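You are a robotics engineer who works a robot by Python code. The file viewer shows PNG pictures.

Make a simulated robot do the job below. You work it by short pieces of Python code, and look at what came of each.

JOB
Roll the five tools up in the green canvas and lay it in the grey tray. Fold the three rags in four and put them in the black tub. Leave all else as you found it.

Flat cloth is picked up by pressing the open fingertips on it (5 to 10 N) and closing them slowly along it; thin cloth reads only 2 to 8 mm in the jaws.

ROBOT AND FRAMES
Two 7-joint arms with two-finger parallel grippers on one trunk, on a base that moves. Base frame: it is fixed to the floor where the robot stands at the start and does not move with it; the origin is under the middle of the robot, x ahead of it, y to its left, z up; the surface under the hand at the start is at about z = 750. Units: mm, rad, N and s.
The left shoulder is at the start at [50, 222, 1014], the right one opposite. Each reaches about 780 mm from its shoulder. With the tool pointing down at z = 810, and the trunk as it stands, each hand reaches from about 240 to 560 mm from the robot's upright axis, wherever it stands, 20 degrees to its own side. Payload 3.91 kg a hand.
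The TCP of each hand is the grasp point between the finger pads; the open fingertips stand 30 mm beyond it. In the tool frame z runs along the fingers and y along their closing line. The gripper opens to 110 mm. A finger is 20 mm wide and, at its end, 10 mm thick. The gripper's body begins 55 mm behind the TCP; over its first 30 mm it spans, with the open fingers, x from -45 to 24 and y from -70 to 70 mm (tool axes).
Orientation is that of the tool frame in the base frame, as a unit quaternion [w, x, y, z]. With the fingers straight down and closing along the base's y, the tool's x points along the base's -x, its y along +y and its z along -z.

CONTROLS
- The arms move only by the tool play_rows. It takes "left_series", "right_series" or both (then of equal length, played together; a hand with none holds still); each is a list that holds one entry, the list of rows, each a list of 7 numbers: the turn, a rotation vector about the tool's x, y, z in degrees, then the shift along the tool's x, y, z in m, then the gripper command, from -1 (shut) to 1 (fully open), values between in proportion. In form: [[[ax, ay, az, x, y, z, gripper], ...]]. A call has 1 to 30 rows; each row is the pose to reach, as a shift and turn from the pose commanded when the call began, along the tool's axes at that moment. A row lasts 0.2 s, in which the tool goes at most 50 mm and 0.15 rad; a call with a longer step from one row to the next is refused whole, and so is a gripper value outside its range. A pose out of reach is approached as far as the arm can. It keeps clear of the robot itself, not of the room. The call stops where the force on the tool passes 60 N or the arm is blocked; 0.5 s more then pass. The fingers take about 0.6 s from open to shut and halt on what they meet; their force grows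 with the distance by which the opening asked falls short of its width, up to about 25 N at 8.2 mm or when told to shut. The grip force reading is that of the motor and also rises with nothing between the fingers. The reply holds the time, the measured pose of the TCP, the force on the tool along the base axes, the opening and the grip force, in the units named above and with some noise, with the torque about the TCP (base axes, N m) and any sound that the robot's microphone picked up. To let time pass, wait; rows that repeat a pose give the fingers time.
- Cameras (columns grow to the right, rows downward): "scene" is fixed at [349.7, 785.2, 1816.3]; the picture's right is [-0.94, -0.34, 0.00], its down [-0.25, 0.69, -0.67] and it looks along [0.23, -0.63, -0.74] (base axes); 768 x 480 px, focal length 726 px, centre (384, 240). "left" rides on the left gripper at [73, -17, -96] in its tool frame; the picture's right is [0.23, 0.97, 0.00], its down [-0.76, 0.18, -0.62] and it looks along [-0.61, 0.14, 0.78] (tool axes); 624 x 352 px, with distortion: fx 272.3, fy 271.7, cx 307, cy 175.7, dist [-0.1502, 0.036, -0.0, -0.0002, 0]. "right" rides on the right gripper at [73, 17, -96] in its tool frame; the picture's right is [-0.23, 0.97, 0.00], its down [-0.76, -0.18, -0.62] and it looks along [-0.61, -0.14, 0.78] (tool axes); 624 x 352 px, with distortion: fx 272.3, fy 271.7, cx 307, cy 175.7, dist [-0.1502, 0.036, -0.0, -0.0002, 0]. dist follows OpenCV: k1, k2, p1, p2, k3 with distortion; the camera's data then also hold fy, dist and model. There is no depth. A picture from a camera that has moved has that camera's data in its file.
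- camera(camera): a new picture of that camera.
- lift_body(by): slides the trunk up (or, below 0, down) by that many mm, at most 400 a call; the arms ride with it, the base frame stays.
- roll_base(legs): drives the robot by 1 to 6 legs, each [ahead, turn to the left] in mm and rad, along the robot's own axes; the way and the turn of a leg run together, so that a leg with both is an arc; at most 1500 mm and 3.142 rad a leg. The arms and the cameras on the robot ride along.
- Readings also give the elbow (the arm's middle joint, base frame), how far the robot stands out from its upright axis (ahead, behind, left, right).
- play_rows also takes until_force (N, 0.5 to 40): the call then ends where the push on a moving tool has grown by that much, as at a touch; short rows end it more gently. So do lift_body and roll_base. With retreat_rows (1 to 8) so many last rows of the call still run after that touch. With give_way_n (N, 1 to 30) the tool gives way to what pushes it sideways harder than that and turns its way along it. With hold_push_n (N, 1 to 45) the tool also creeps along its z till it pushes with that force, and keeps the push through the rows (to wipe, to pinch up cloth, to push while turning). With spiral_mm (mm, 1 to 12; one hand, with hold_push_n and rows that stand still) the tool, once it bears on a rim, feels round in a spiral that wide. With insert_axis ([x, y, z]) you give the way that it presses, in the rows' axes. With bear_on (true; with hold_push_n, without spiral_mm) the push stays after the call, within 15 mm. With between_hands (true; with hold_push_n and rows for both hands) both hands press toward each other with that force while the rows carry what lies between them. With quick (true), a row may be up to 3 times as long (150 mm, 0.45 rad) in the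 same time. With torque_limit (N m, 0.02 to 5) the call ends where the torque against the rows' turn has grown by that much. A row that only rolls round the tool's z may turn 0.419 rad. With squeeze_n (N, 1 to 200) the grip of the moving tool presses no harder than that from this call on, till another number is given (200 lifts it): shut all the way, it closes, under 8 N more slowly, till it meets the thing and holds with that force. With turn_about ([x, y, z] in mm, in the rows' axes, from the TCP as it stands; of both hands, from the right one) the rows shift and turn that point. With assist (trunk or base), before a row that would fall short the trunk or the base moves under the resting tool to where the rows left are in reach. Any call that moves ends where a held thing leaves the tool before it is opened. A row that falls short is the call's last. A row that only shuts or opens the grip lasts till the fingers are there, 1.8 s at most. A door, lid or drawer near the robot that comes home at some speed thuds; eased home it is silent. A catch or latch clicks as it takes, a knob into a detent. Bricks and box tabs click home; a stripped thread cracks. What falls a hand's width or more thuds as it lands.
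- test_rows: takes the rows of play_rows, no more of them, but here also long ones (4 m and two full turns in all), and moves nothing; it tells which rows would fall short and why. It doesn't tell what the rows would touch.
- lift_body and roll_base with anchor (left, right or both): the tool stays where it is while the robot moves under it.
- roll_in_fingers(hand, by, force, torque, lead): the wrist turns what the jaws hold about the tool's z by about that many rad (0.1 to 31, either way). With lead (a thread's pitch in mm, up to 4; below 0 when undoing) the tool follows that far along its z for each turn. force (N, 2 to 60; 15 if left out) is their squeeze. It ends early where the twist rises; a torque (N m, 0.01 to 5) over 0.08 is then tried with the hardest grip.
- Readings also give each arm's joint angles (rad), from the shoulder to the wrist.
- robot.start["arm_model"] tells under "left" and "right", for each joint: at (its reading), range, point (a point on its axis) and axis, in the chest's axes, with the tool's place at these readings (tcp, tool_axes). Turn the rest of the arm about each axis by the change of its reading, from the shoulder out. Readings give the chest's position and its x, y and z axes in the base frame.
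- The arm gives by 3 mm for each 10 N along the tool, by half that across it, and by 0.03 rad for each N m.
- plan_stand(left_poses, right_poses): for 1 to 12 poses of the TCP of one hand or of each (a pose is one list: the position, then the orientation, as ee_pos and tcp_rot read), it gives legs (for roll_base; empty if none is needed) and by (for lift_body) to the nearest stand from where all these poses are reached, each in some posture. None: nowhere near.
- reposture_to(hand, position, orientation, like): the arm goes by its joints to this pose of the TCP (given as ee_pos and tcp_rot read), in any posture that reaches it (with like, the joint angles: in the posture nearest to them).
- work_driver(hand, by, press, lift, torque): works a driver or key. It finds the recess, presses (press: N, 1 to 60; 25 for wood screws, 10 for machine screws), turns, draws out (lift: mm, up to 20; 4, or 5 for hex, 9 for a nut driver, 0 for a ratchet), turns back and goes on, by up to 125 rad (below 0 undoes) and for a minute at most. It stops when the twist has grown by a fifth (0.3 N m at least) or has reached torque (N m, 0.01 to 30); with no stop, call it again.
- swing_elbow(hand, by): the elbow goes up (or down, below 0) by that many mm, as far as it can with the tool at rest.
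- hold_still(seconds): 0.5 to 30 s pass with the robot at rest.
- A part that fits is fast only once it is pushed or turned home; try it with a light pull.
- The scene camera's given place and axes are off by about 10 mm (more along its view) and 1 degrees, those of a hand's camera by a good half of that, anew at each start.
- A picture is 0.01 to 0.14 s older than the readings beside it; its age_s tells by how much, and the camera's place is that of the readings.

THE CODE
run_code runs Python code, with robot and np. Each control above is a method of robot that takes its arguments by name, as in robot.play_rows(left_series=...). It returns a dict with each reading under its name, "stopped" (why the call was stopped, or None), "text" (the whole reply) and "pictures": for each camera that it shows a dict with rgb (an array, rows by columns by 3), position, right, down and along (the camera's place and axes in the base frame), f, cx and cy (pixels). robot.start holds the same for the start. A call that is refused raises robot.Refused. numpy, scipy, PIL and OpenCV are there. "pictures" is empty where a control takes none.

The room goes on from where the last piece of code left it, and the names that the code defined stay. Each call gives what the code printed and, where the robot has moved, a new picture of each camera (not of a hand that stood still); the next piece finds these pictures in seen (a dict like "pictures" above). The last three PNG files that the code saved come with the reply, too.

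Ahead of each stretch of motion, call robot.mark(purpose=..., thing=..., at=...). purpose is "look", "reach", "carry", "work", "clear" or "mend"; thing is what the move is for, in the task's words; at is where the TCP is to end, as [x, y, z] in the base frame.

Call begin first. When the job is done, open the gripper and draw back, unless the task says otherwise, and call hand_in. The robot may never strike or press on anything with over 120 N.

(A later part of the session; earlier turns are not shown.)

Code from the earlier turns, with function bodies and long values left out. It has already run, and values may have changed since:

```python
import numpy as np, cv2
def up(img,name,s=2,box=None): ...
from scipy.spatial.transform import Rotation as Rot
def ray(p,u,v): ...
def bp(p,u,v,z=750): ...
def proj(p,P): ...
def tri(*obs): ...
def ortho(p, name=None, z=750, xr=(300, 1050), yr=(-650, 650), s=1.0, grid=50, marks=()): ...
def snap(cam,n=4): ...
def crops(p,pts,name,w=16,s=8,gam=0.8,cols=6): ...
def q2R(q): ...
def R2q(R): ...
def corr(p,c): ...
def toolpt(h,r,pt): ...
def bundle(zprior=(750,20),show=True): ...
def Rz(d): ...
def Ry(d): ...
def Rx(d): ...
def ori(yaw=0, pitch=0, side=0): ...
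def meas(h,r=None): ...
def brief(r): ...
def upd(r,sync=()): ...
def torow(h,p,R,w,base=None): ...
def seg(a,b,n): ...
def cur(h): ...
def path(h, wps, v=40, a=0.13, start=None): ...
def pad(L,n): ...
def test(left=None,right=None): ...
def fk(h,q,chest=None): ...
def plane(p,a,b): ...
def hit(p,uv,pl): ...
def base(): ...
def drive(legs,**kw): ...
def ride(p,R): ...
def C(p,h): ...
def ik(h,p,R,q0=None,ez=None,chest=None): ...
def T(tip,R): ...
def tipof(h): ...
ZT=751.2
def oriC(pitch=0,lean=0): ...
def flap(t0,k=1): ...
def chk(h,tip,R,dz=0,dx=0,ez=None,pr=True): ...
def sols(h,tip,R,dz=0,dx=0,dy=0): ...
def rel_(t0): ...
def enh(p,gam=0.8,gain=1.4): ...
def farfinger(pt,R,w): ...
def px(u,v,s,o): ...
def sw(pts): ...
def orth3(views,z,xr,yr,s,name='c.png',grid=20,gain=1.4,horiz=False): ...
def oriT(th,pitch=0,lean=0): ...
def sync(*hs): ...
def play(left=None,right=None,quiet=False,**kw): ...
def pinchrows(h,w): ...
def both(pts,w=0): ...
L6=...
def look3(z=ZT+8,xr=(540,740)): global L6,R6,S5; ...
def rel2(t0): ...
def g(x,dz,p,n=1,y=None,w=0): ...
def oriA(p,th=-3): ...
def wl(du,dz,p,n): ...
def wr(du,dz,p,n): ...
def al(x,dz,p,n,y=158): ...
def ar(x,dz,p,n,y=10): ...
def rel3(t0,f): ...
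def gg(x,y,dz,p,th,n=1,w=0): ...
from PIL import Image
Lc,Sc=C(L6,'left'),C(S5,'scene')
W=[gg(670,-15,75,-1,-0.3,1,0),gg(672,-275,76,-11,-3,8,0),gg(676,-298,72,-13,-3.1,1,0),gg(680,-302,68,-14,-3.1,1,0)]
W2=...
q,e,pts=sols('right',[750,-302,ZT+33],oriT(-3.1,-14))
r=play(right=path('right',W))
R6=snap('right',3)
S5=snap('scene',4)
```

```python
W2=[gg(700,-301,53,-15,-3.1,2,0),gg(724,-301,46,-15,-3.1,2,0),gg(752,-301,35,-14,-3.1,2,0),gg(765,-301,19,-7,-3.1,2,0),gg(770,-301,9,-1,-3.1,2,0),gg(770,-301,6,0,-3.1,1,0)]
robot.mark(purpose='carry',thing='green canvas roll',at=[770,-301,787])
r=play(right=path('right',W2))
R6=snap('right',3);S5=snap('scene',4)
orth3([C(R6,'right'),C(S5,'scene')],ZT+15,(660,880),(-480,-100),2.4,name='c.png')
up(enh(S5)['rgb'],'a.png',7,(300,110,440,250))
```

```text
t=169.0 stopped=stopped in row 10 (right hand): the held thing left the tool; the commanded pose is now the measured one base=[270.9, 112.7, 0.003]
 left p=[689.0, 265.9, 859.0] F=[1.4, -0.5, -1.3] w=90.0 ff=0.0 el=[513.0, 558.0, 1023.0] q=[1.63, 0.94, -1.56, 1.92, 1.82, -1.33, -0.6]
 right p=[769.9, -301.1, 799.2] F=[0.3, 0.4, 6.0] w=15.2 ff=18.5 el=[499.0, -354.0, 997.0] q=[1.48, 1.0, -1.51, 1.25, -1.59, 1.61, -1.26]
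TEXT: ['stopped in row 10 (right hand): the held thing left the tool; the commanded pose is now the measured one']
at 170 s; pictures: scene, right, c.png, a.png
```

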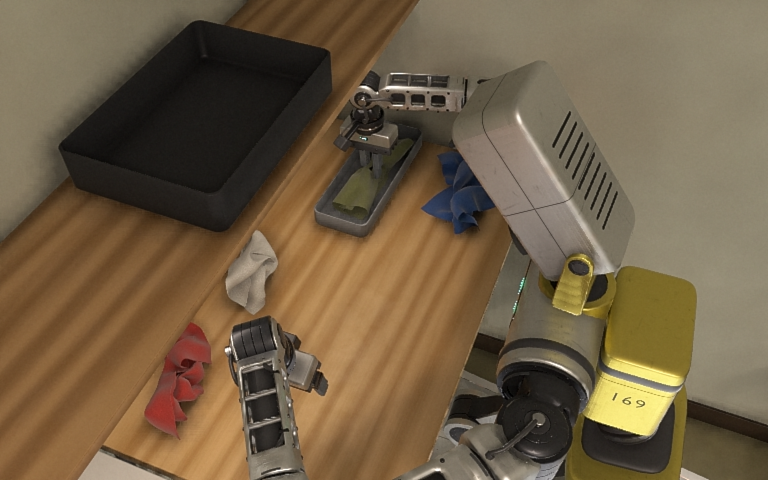

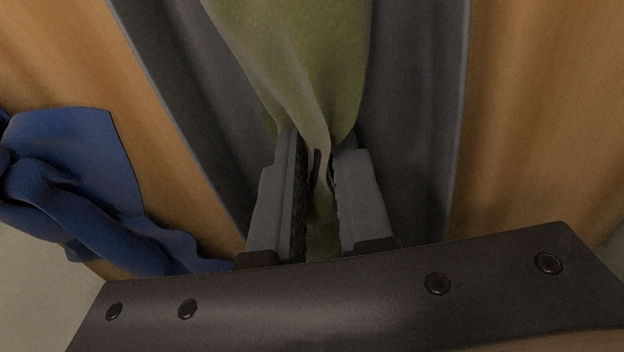

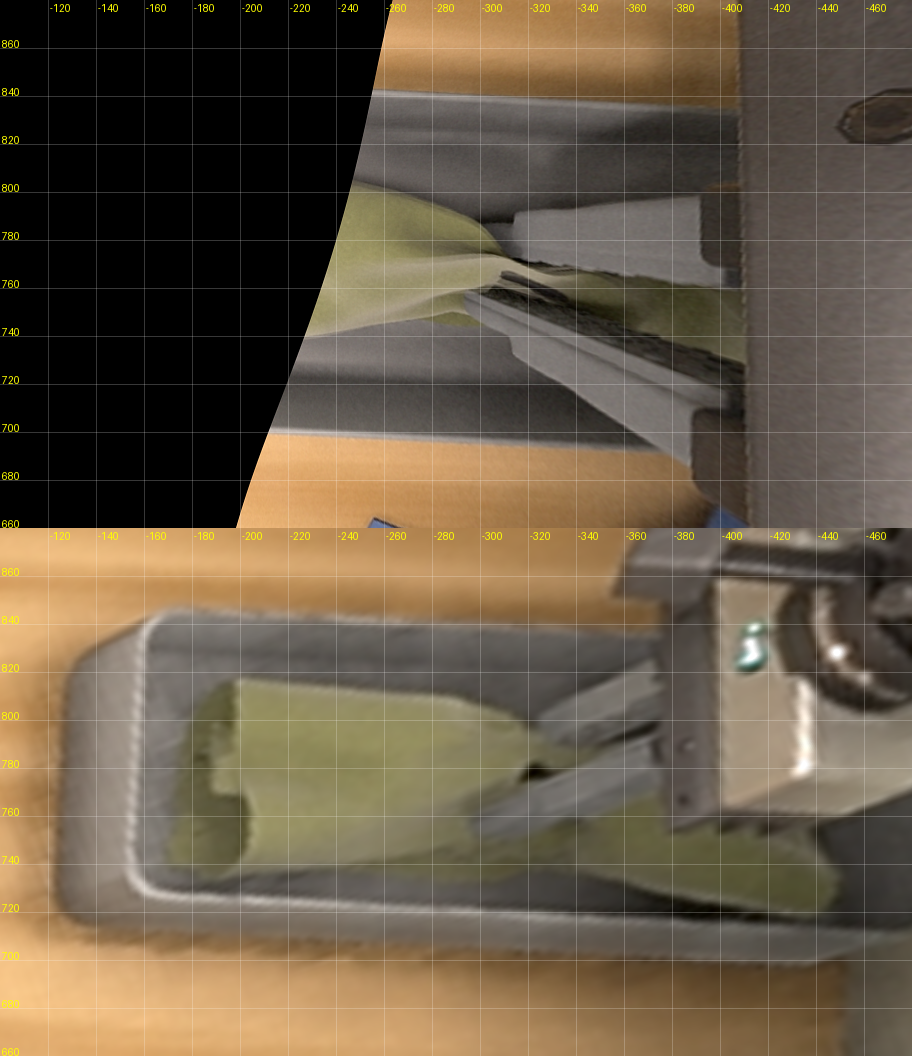

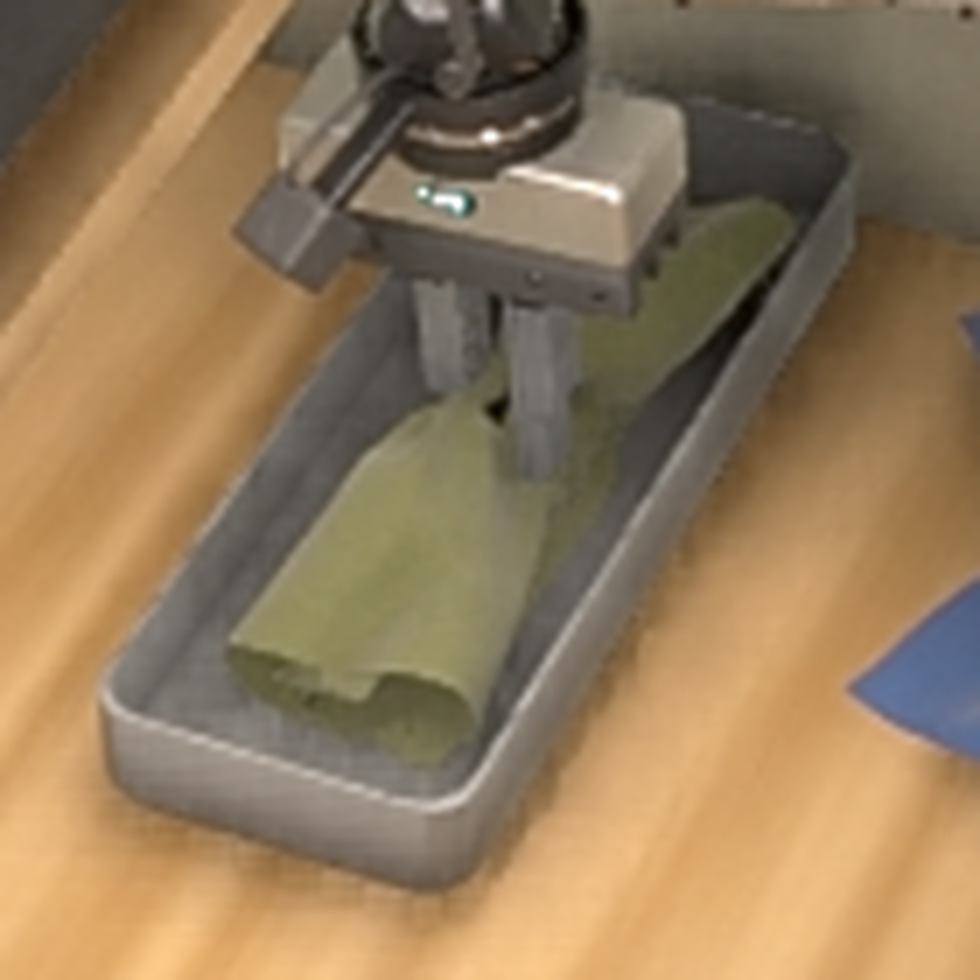

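```python
up(enh(R6,0.7,1.8)['rgb'],'b.png',5,(220,0,420,260))
t=tipof('right');print(t-[0,0,ZT], Rot.from_matrix(meas('right')[1]@oriT(-3.1,0).T).as_rotvec(degrees=True))
robot.mark(purpose='clear',thing='green canvas roll',at=[768,-285,850])
r=play(right=path('right',[gg(770,-301,20,-1,-3.1,1,24),gg(770,-301,22,-1,-3.1,1,42),gg(770,-301,27,0,-3.1,1,60),gg(770,-301,45,0,-3.1,1,66),gg(768,-290,72,0,-3.1,1,66)]))
R6=snap('right',3);S5=snap('scene',4)
up(enh(R6,0.7,1.8)['rgb'],'c.png',2)
up(enh(S5)['rgb'],'a.png',7,(300,110,440,250))
```

```text
[ 767.91182523 -300.91506328   18.06652443] [ 0.34603306  3.80062965 -0.22400492]
t=171.2 stopped=None base=[270.9, 112.7, 0.003]
 left p=[689.4, 265.5, 859.1] F=[1.8, 0.0, -0.9] w=90.0 ff=0.1 el=[513.0, 558.0, 1023.0] q=[1.63, 0.94, -1.56, 1.92, 1.82, -1.33, -0.6]
 right p=[767.1, -290.5, 852.0] F=[0.9, 0.8, 0.8] w=66.0 ff=0.0 el=[490.0, -361.0, 1012.0] q=[1.57, 1.04, -1.46, 1.36, -1.6, 1.68, -1.2]
at 171 s; pictures: scene, right, b.png, c.png, a.png
```

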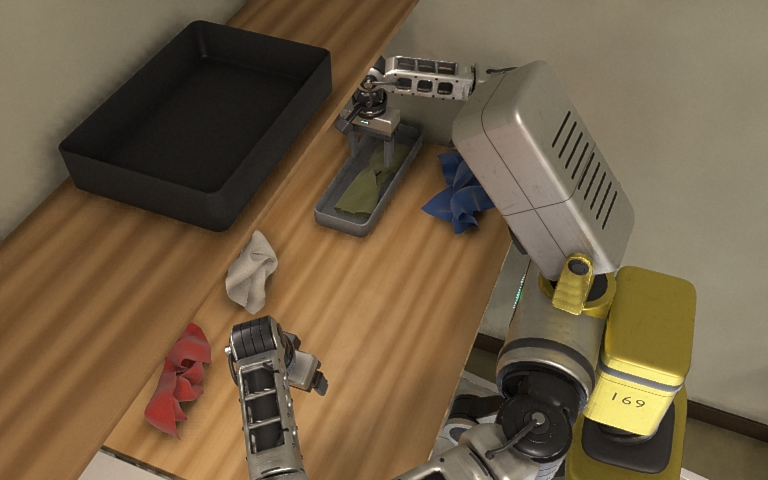

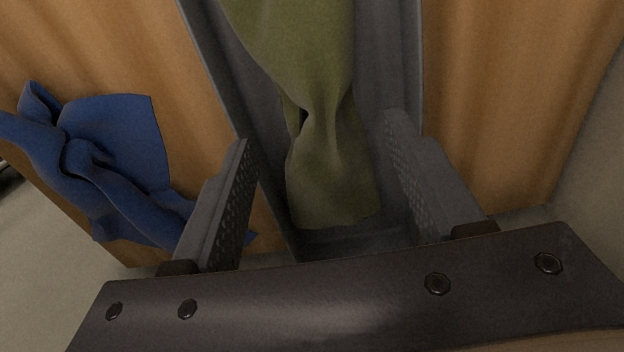

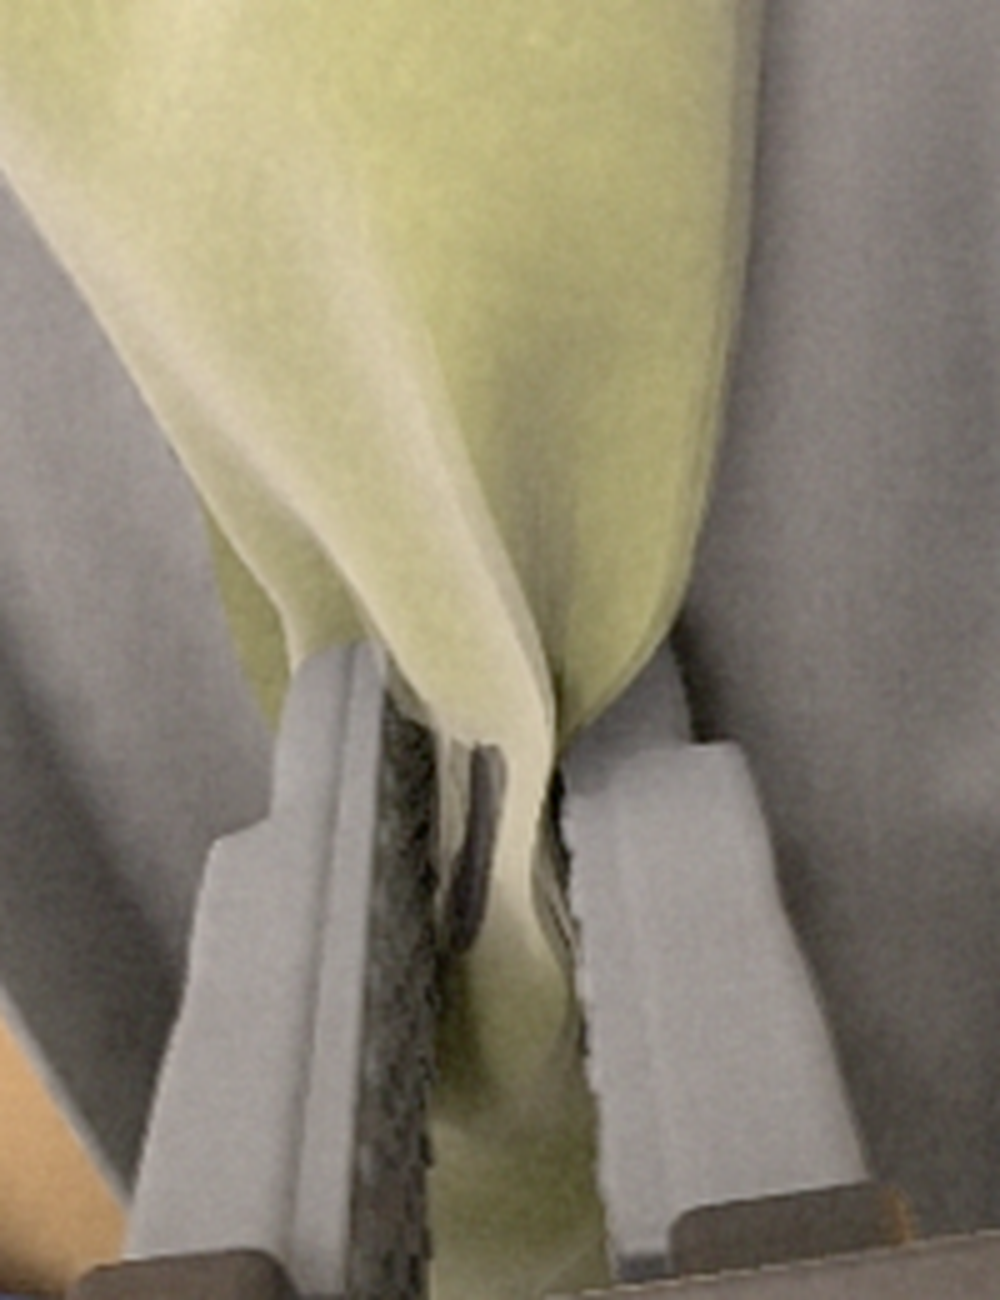

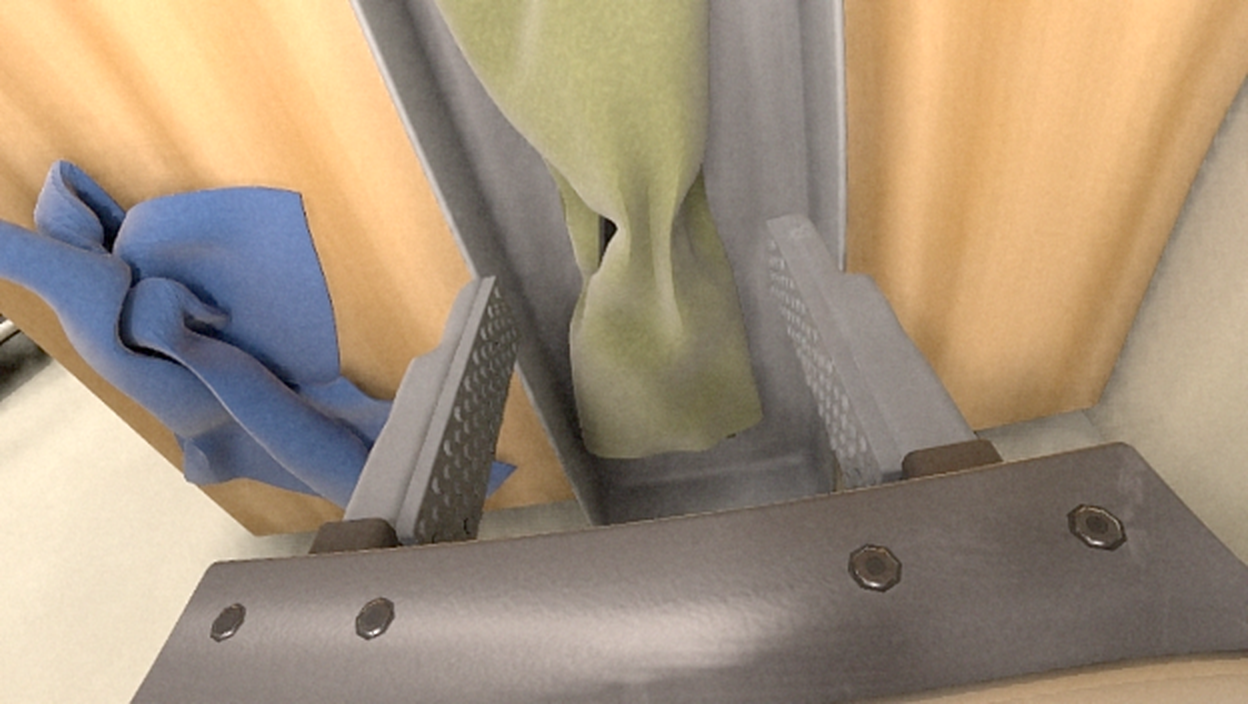

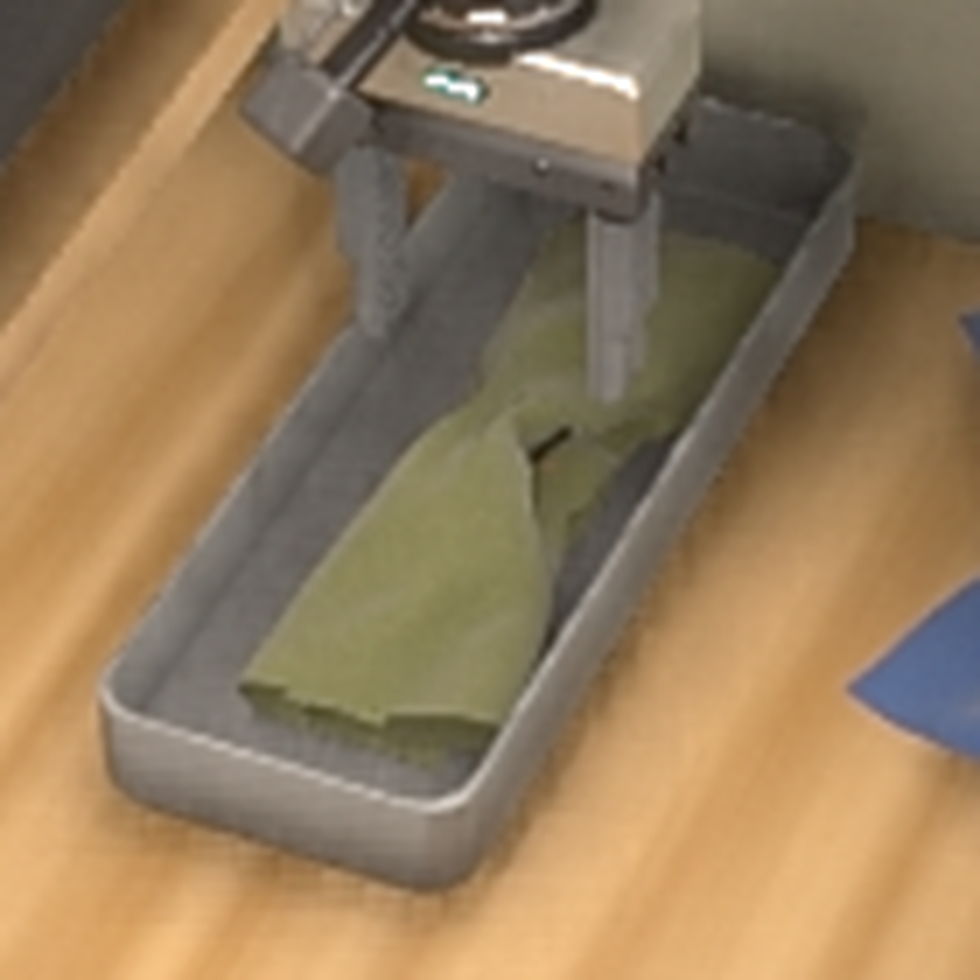

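```python
R6=snap('right',12);S5=snap('scene',12)
up(enh(R6,0.7,2.0)['rgb'],'b.png',8,(240,30,390,190))
up(enh(S5,0.8,1.7)['rgb'],'a.png',16,(345,140,410,205))
orth3([C(R6,'right'),C(S5,'scene')],ZT+14,(700,840),(-460,-140),3.5,name='c.png',gain=1.9)
```

```text
at 171 s; pictures: b.png, a.png, c.png
```

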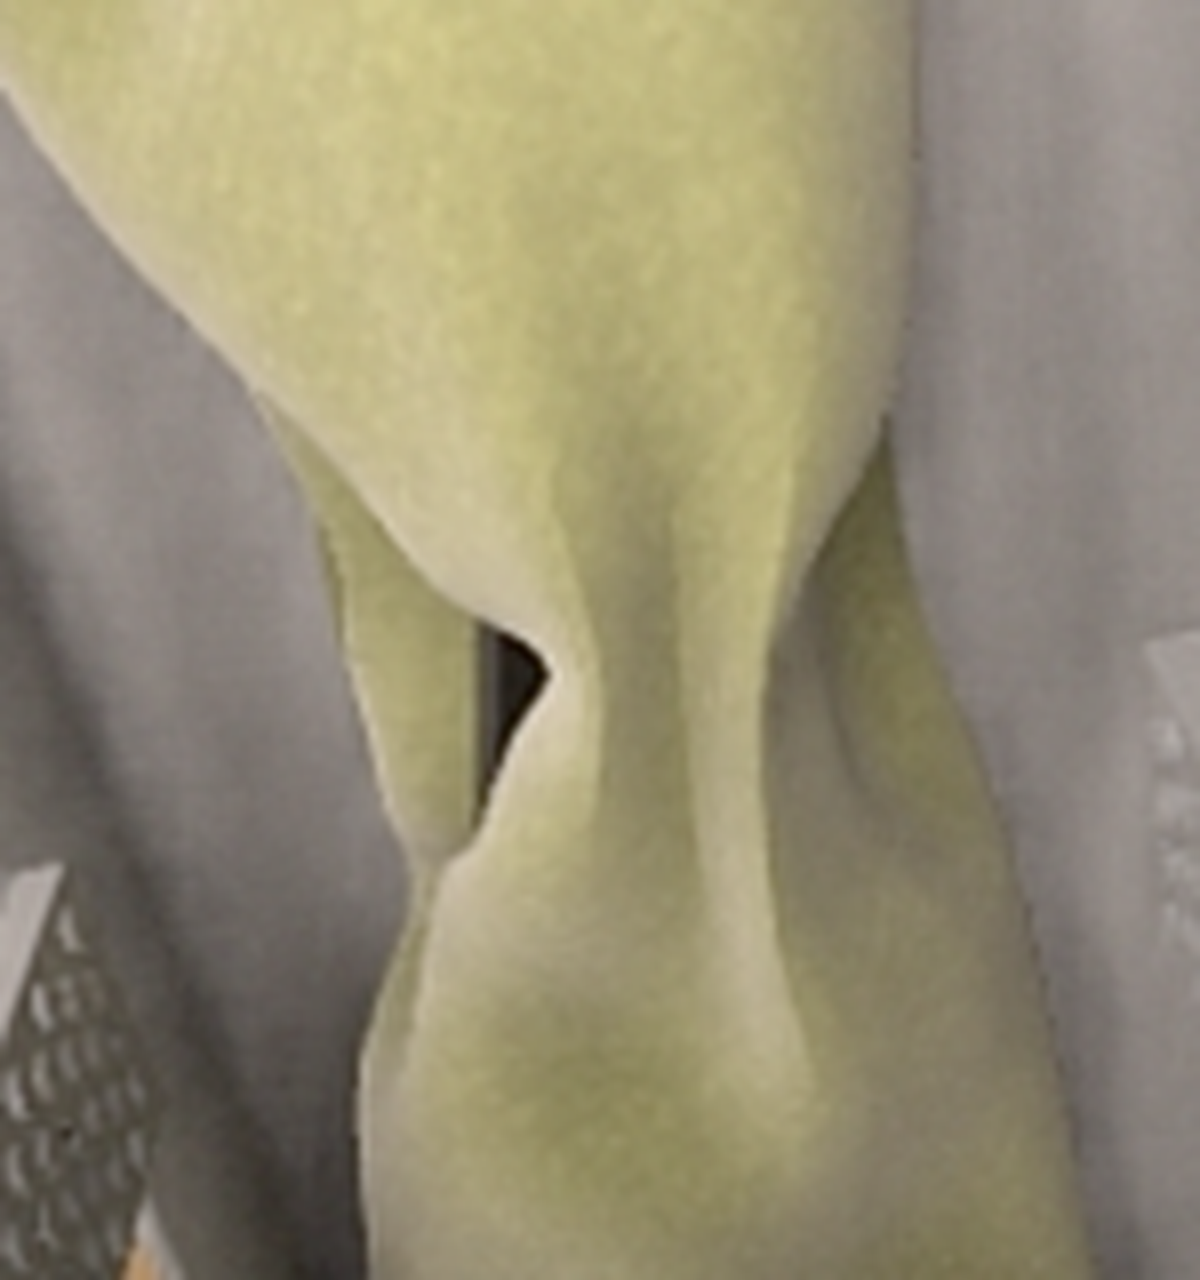

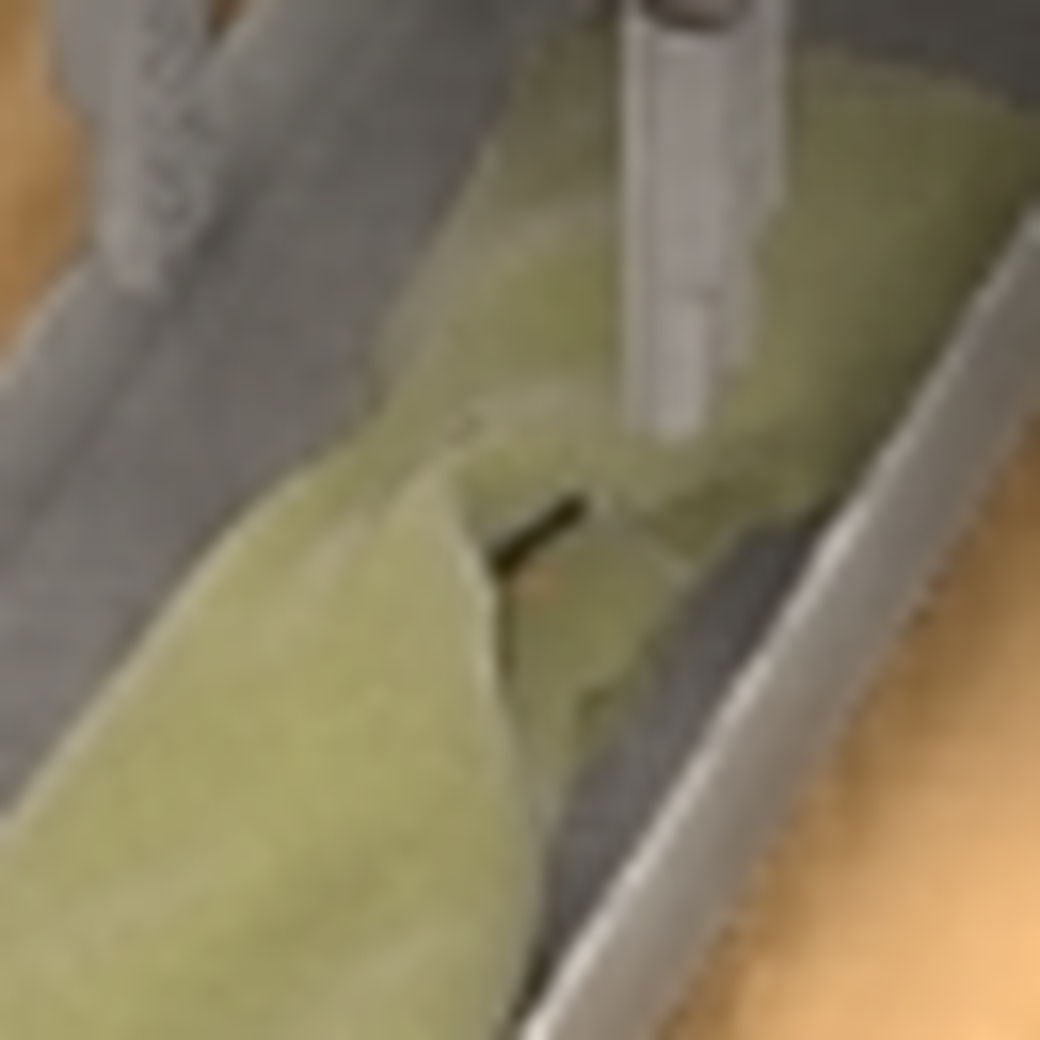

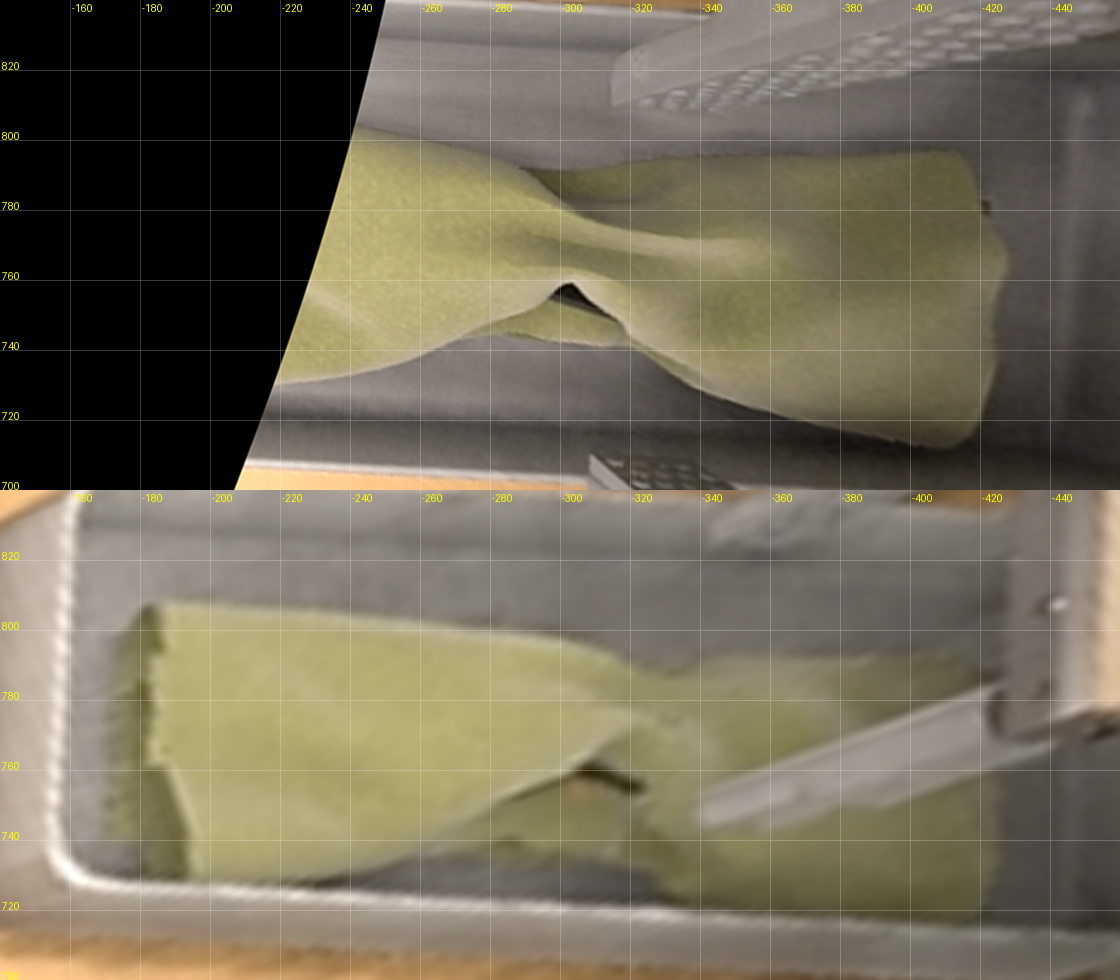

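```python
print(tri((C(R6,'right'),*px(485,622,8,(240,30))),(C(S5,'scene'),*px(497,575,16,(345,140)))),tri((C(R6,'right'),*px(478,825,8,(240,30))),(C(S5,'scene'),*px(585,505,16,(345,140)))))
W=[gg(745,-295,76,8,-3.1,1,50),gg(695,-305,70,30,-3.1,3,36)]
test(right=path('right',W))
robot.mark(purpose='look',thing='green canvas roll',at=[680,-304,847])
r=play(right=path('right',W))
R7=snap('right',12);S7=snap('scene',12)
up(enh(R7,0.7,2.0)['rgb'],'c.png',2)
u,v=proj(C(R7,'right'),[756,-303,ZT+15]);print(u,v);u=int(u);v=int(v)
up(enh(R7,0.7,2.0)['rgb'],'b.png',8,(u-70,v-70,u+70,v+70));print(u-70,v-70)
up(enh(S7,0.8,1.7)['rgb'],'a.png',10,(310,125,420,235))
```

```text
(array([ 756.2, -293.2,  775.9]), [np.float64(1.0), np.float64(1.0)]) (array([ 750. , -311.5,  775. ]), [np.float64(0.8), np.float64(0.8)])
every row is in reach
t=172.6 stopped=None base=[270.9, 112.7, 0.003]
 left p=[689.5, 265.7, 859.0] F=[3.6, 0.0, -1.9] w=90.0 ff=0.0 el=[513.0, 558.0, 1023.0] q=[1.63, 0.94, -1.56, 1.92, 1.82, -1.33, -0.61]
 right p=[679.4, -304.9, 846.5] F=[1.4, 1.7, 0.7] w=36.0 ff=0.0 el=[319.0, -413.0, 1014.0] q=[1.44, 1.65, -1.44, 2.12, -1.84, 1.12, -0.99]
346.69293603206364 68.45464796895484
276 -2
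at 173 s; pictures: scene, right, c.png, b.png, a.png
```

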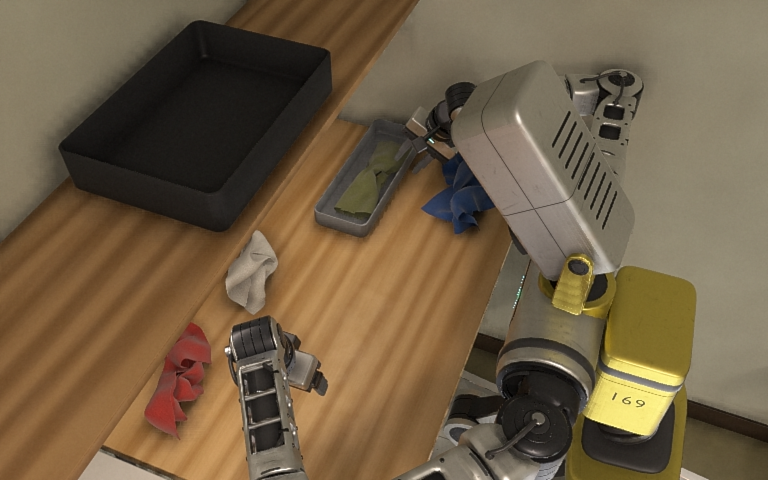

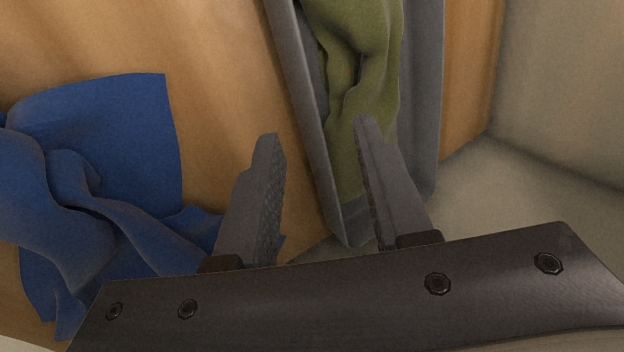

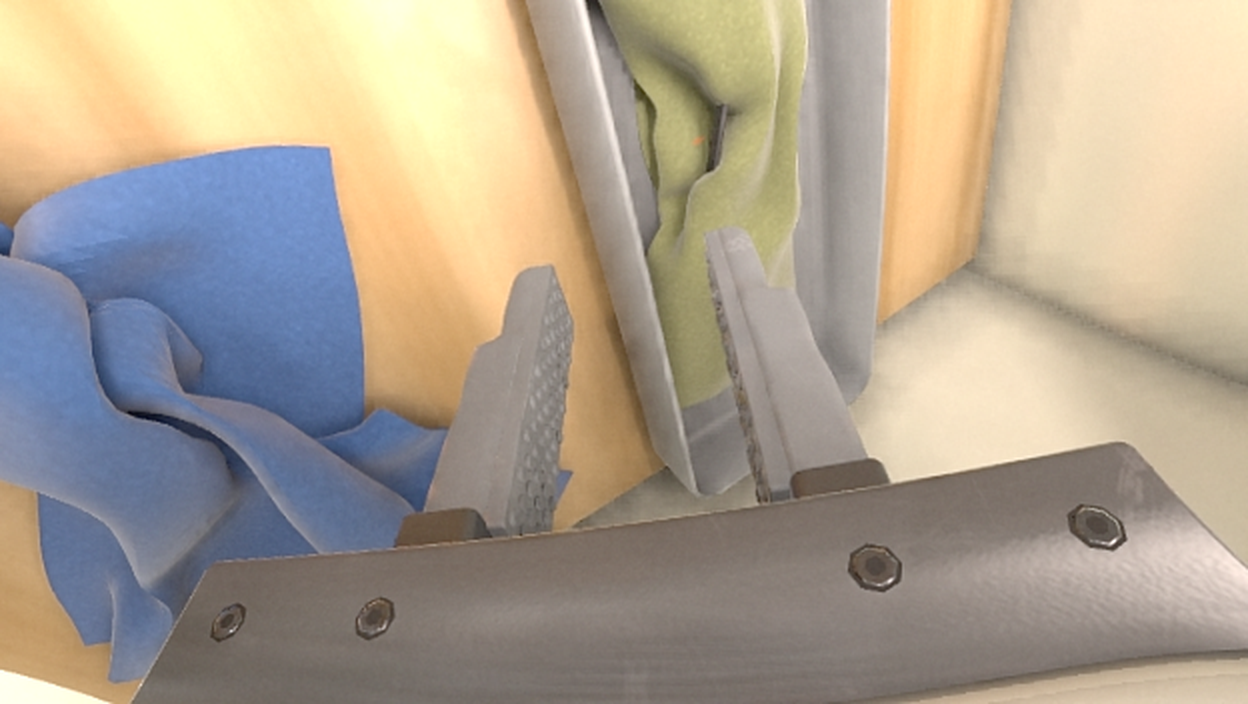

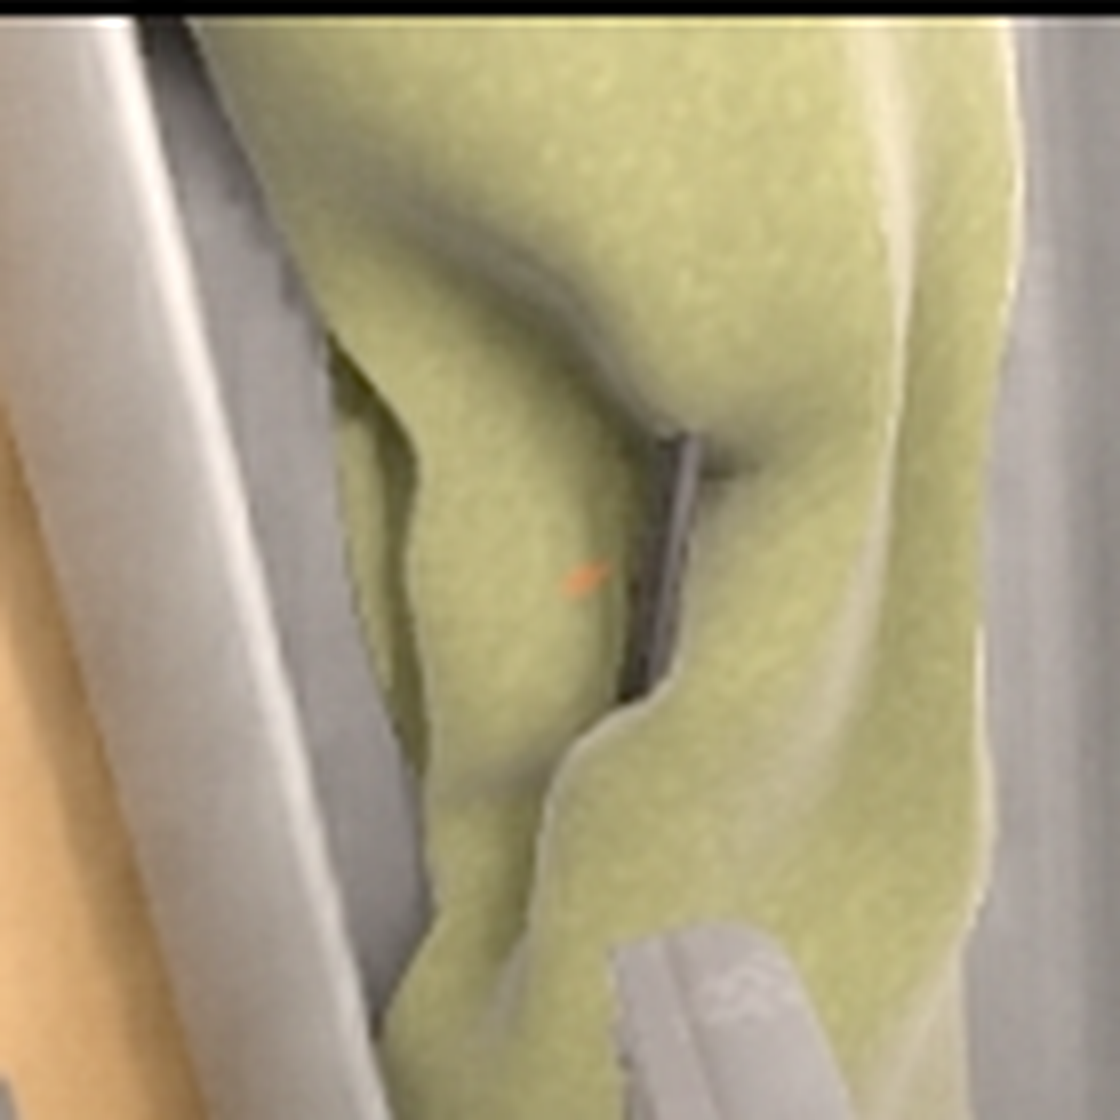

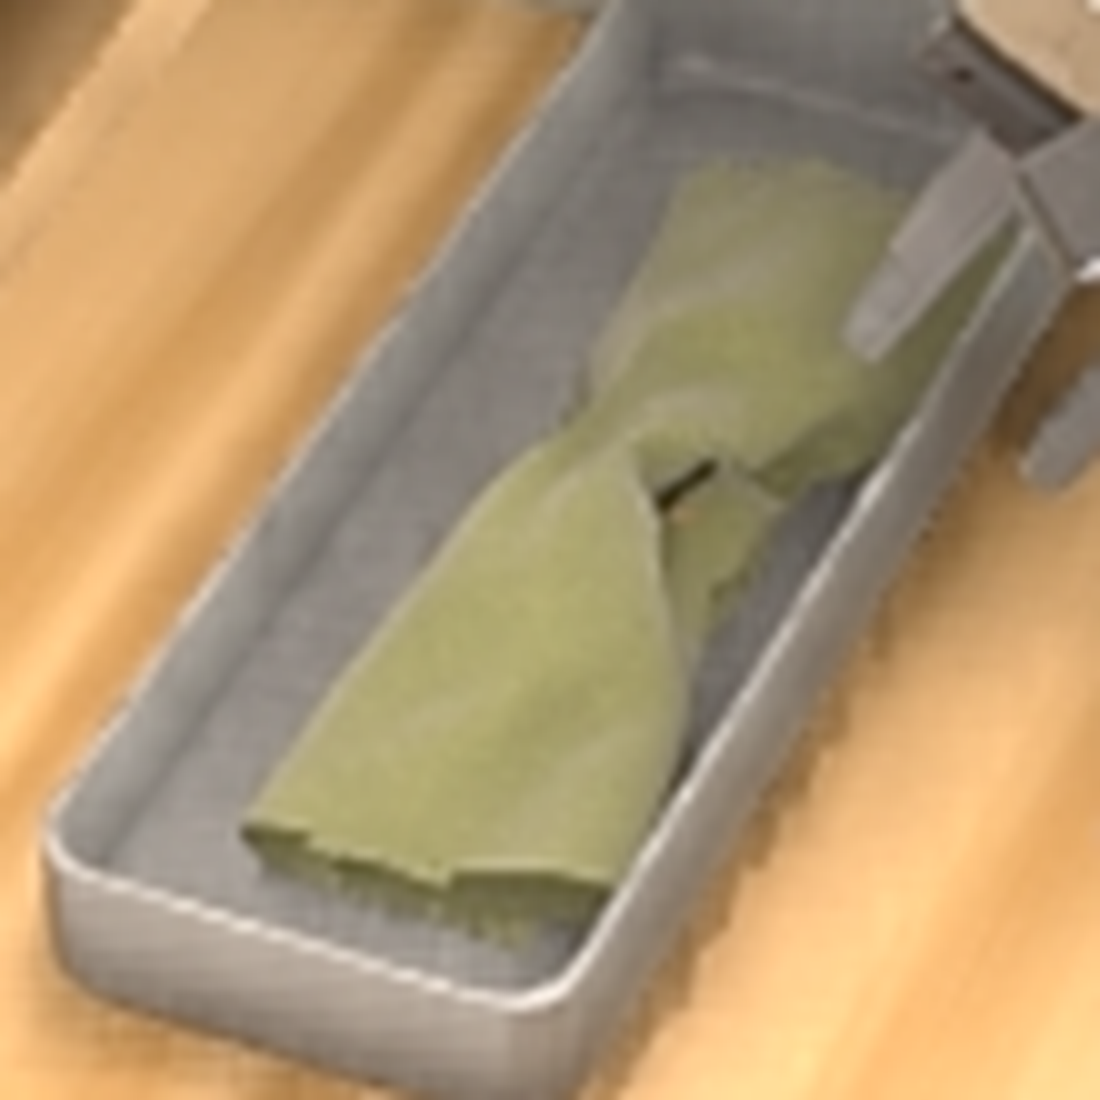

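```python
A=C(R6,'right');B=C(R7,'right')
def a_(u,v): return (A,*px(u,v,8,(240,30)))
def b_(u,v): return (B,*px(u,v,8,(276,-2)))
def best(a,curve):
    out=[]
    for i in range(len(curve)-1):
        for t in np.linspace(0,1,21):
            p=np.array(curve[i])*(1-t)+np.array(curve[i+1])*t
            X,e=tri(a,b_(*p));out.append((e[0],X-[0,0,ZT],p))
    return min(out,key=lambda o:o[0])
for v in (500,600,700,800,900): print('near crest',v,best(a_({500:545,600:580,700:585,800:575,900:560}[v],v),[(900,100),(900,280),(885,440),(865,600),(820,740),(740,840)]))
for v in (500,600,700,800,900,1000): print('far crest',v,best(a_({500:760,600:735,700:725,800:725,900:740,1000:755}[v],v),[(1010,100),(1015,250),(990,450),(980,640),(990,830),(965,960)]))
for u,v in ((487,630),(485,720),(482,810)): print('blade',best(a_(u,v),[(692,400),(690,440),(655,690),(650,720)]))
for u,v in ((320,520),(350,680),(400,840)): print('near lower edge',best(a_(u,v),[(330,330),(415,450),(410,600),(430,760),(435,900)]))
print('dimple',tri(a_(552,675),b_(740,465)))
```

```text
near crest 500 (np.float64(0.1), array([ 767.4, -274.4,   49.6]), array([900., 217.]))
near crest 600 (np.float64(0.1), array([ 767.4, -282.8,   47.7]), array([895.5, 328. ]))
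near crest 700 (np.float64(0.0), array([ 765.5, -290.3,   47.3]), array([885.75, 432.  ]))
near crest 800 (np.float64(0.1), array([ 762.7, -297.6,   47.7]), array([873., 536.]))
near crest 900 (np.float64(0.0), array([ 759.1, -306.2,   46.9]), array([847., 656.]))
far crest 500 (np.float64(0.1), array([ 781. , -279. ,   47.4]), array([1014.,  220.]))
far crest 600 (np.float64(0.1), array([ 777.7, -285.3,   48.7]), array([1006.25,  320.  ]))
far crest 700 (np.float64(0.1), array([ 775.2, -292.4,   48.9]), array([993.75, 420.  ]))
far crest 800 (np.float64(0.1), array([ 773.3, -300.3,   48.9]), array([986., 526.]))
far crest 900 (np.float64(0.0), array([ 772.3, -309.1,   48.2]), array([980.5, 630.5]))
far crest 1000 (np.float64(0.1), array([ 771.3, -318.1,   48.7]), array([985., 735.]))
blade (np.float64(0.0), array([ 758.2, -289.5,   32.8]), array([690.3, 434. ]))
blade (np.float64(0.1), array([ 755.5, -297.5,   31.9]), array([676., 540.]))
blade (np.float64(0.0), array([ 752.8, -305.3,   31.5]), array([662., 640.]))
near lower edge (np.float64(0.1), array([ 744.2, -285.1,   11.1]), array([389.5, 414. ]))
near lower edge (np.float64(0.0), array([ 741.7, -300.1,   11.5]), array([410.25, 592.5 ]))
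near lower edge (np.float64(0.1), array([ 740.2, -317.7,    9.7]), array([430.5, 774. ]))
dimple (array([ 762. , -293.8,  784.9]), [np.float64(0.4), np.float64(0.4)])
at 173 s; pictures: none, as the robot has not moved
```

```python
th=-17;ux=np.array([np.cos(np.radians(th)),np.sin(np.radians(th))]);c0=np.array([761.5,-297.])
def g(s,dz,w,n=1,p=5): q=c0+s*ux;return gg(q[0],q[1],dz,p,th,n,w)
W=[gg(735,-299,68,14,-11,2,24),g(0,56,19,2),g(0,42,19,1),g(0,36.5,19,1)]
W2=[g(-5,36.5,9,2),g(-9.5,37,0,1),g(-9.5,37,0,1),g(-19,42,0,3)]
test(right=path('right',W+W2))
robot.mark(purpose='mend',thing='green canvas roll',at=[741,-291,823])
r=play(right=path('right',W+W2))
R8=snap('right',8);S8=snap('scene',8)
up(enh(R8,0.7,2.0)['rgb'],'b.png',5,(200,0,420,240))
up(enh(S8,0.8,1.7)['rgb'],'a.png',10,(310,125,420,235))
```

```text
every row is in reach
t=175.8 stopped=None base=[270.9, 112.7, 0.003]
 left p=[689.4, 265.6, 859.1] F=[3.4, -0.5, -1.3] w=90.0 ff=0.1 el=[513.0, 558.0, 1024.0] q=[1.63, 0.94, -1.56, 1.92, 1.81, -1.33, -0.61]
 right p=[740.8, -291.3, 821.8] F=[1.7, 1.0, 0.4] w=2.0 ff=5.2 el=[454.0, -382.0, 1003.0] q=[1.48, 1.18, -1.46, 1.59, -1.66, 1.54, -0.87]
at 176 s; pictures: scene, right, b.png, a.png
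```

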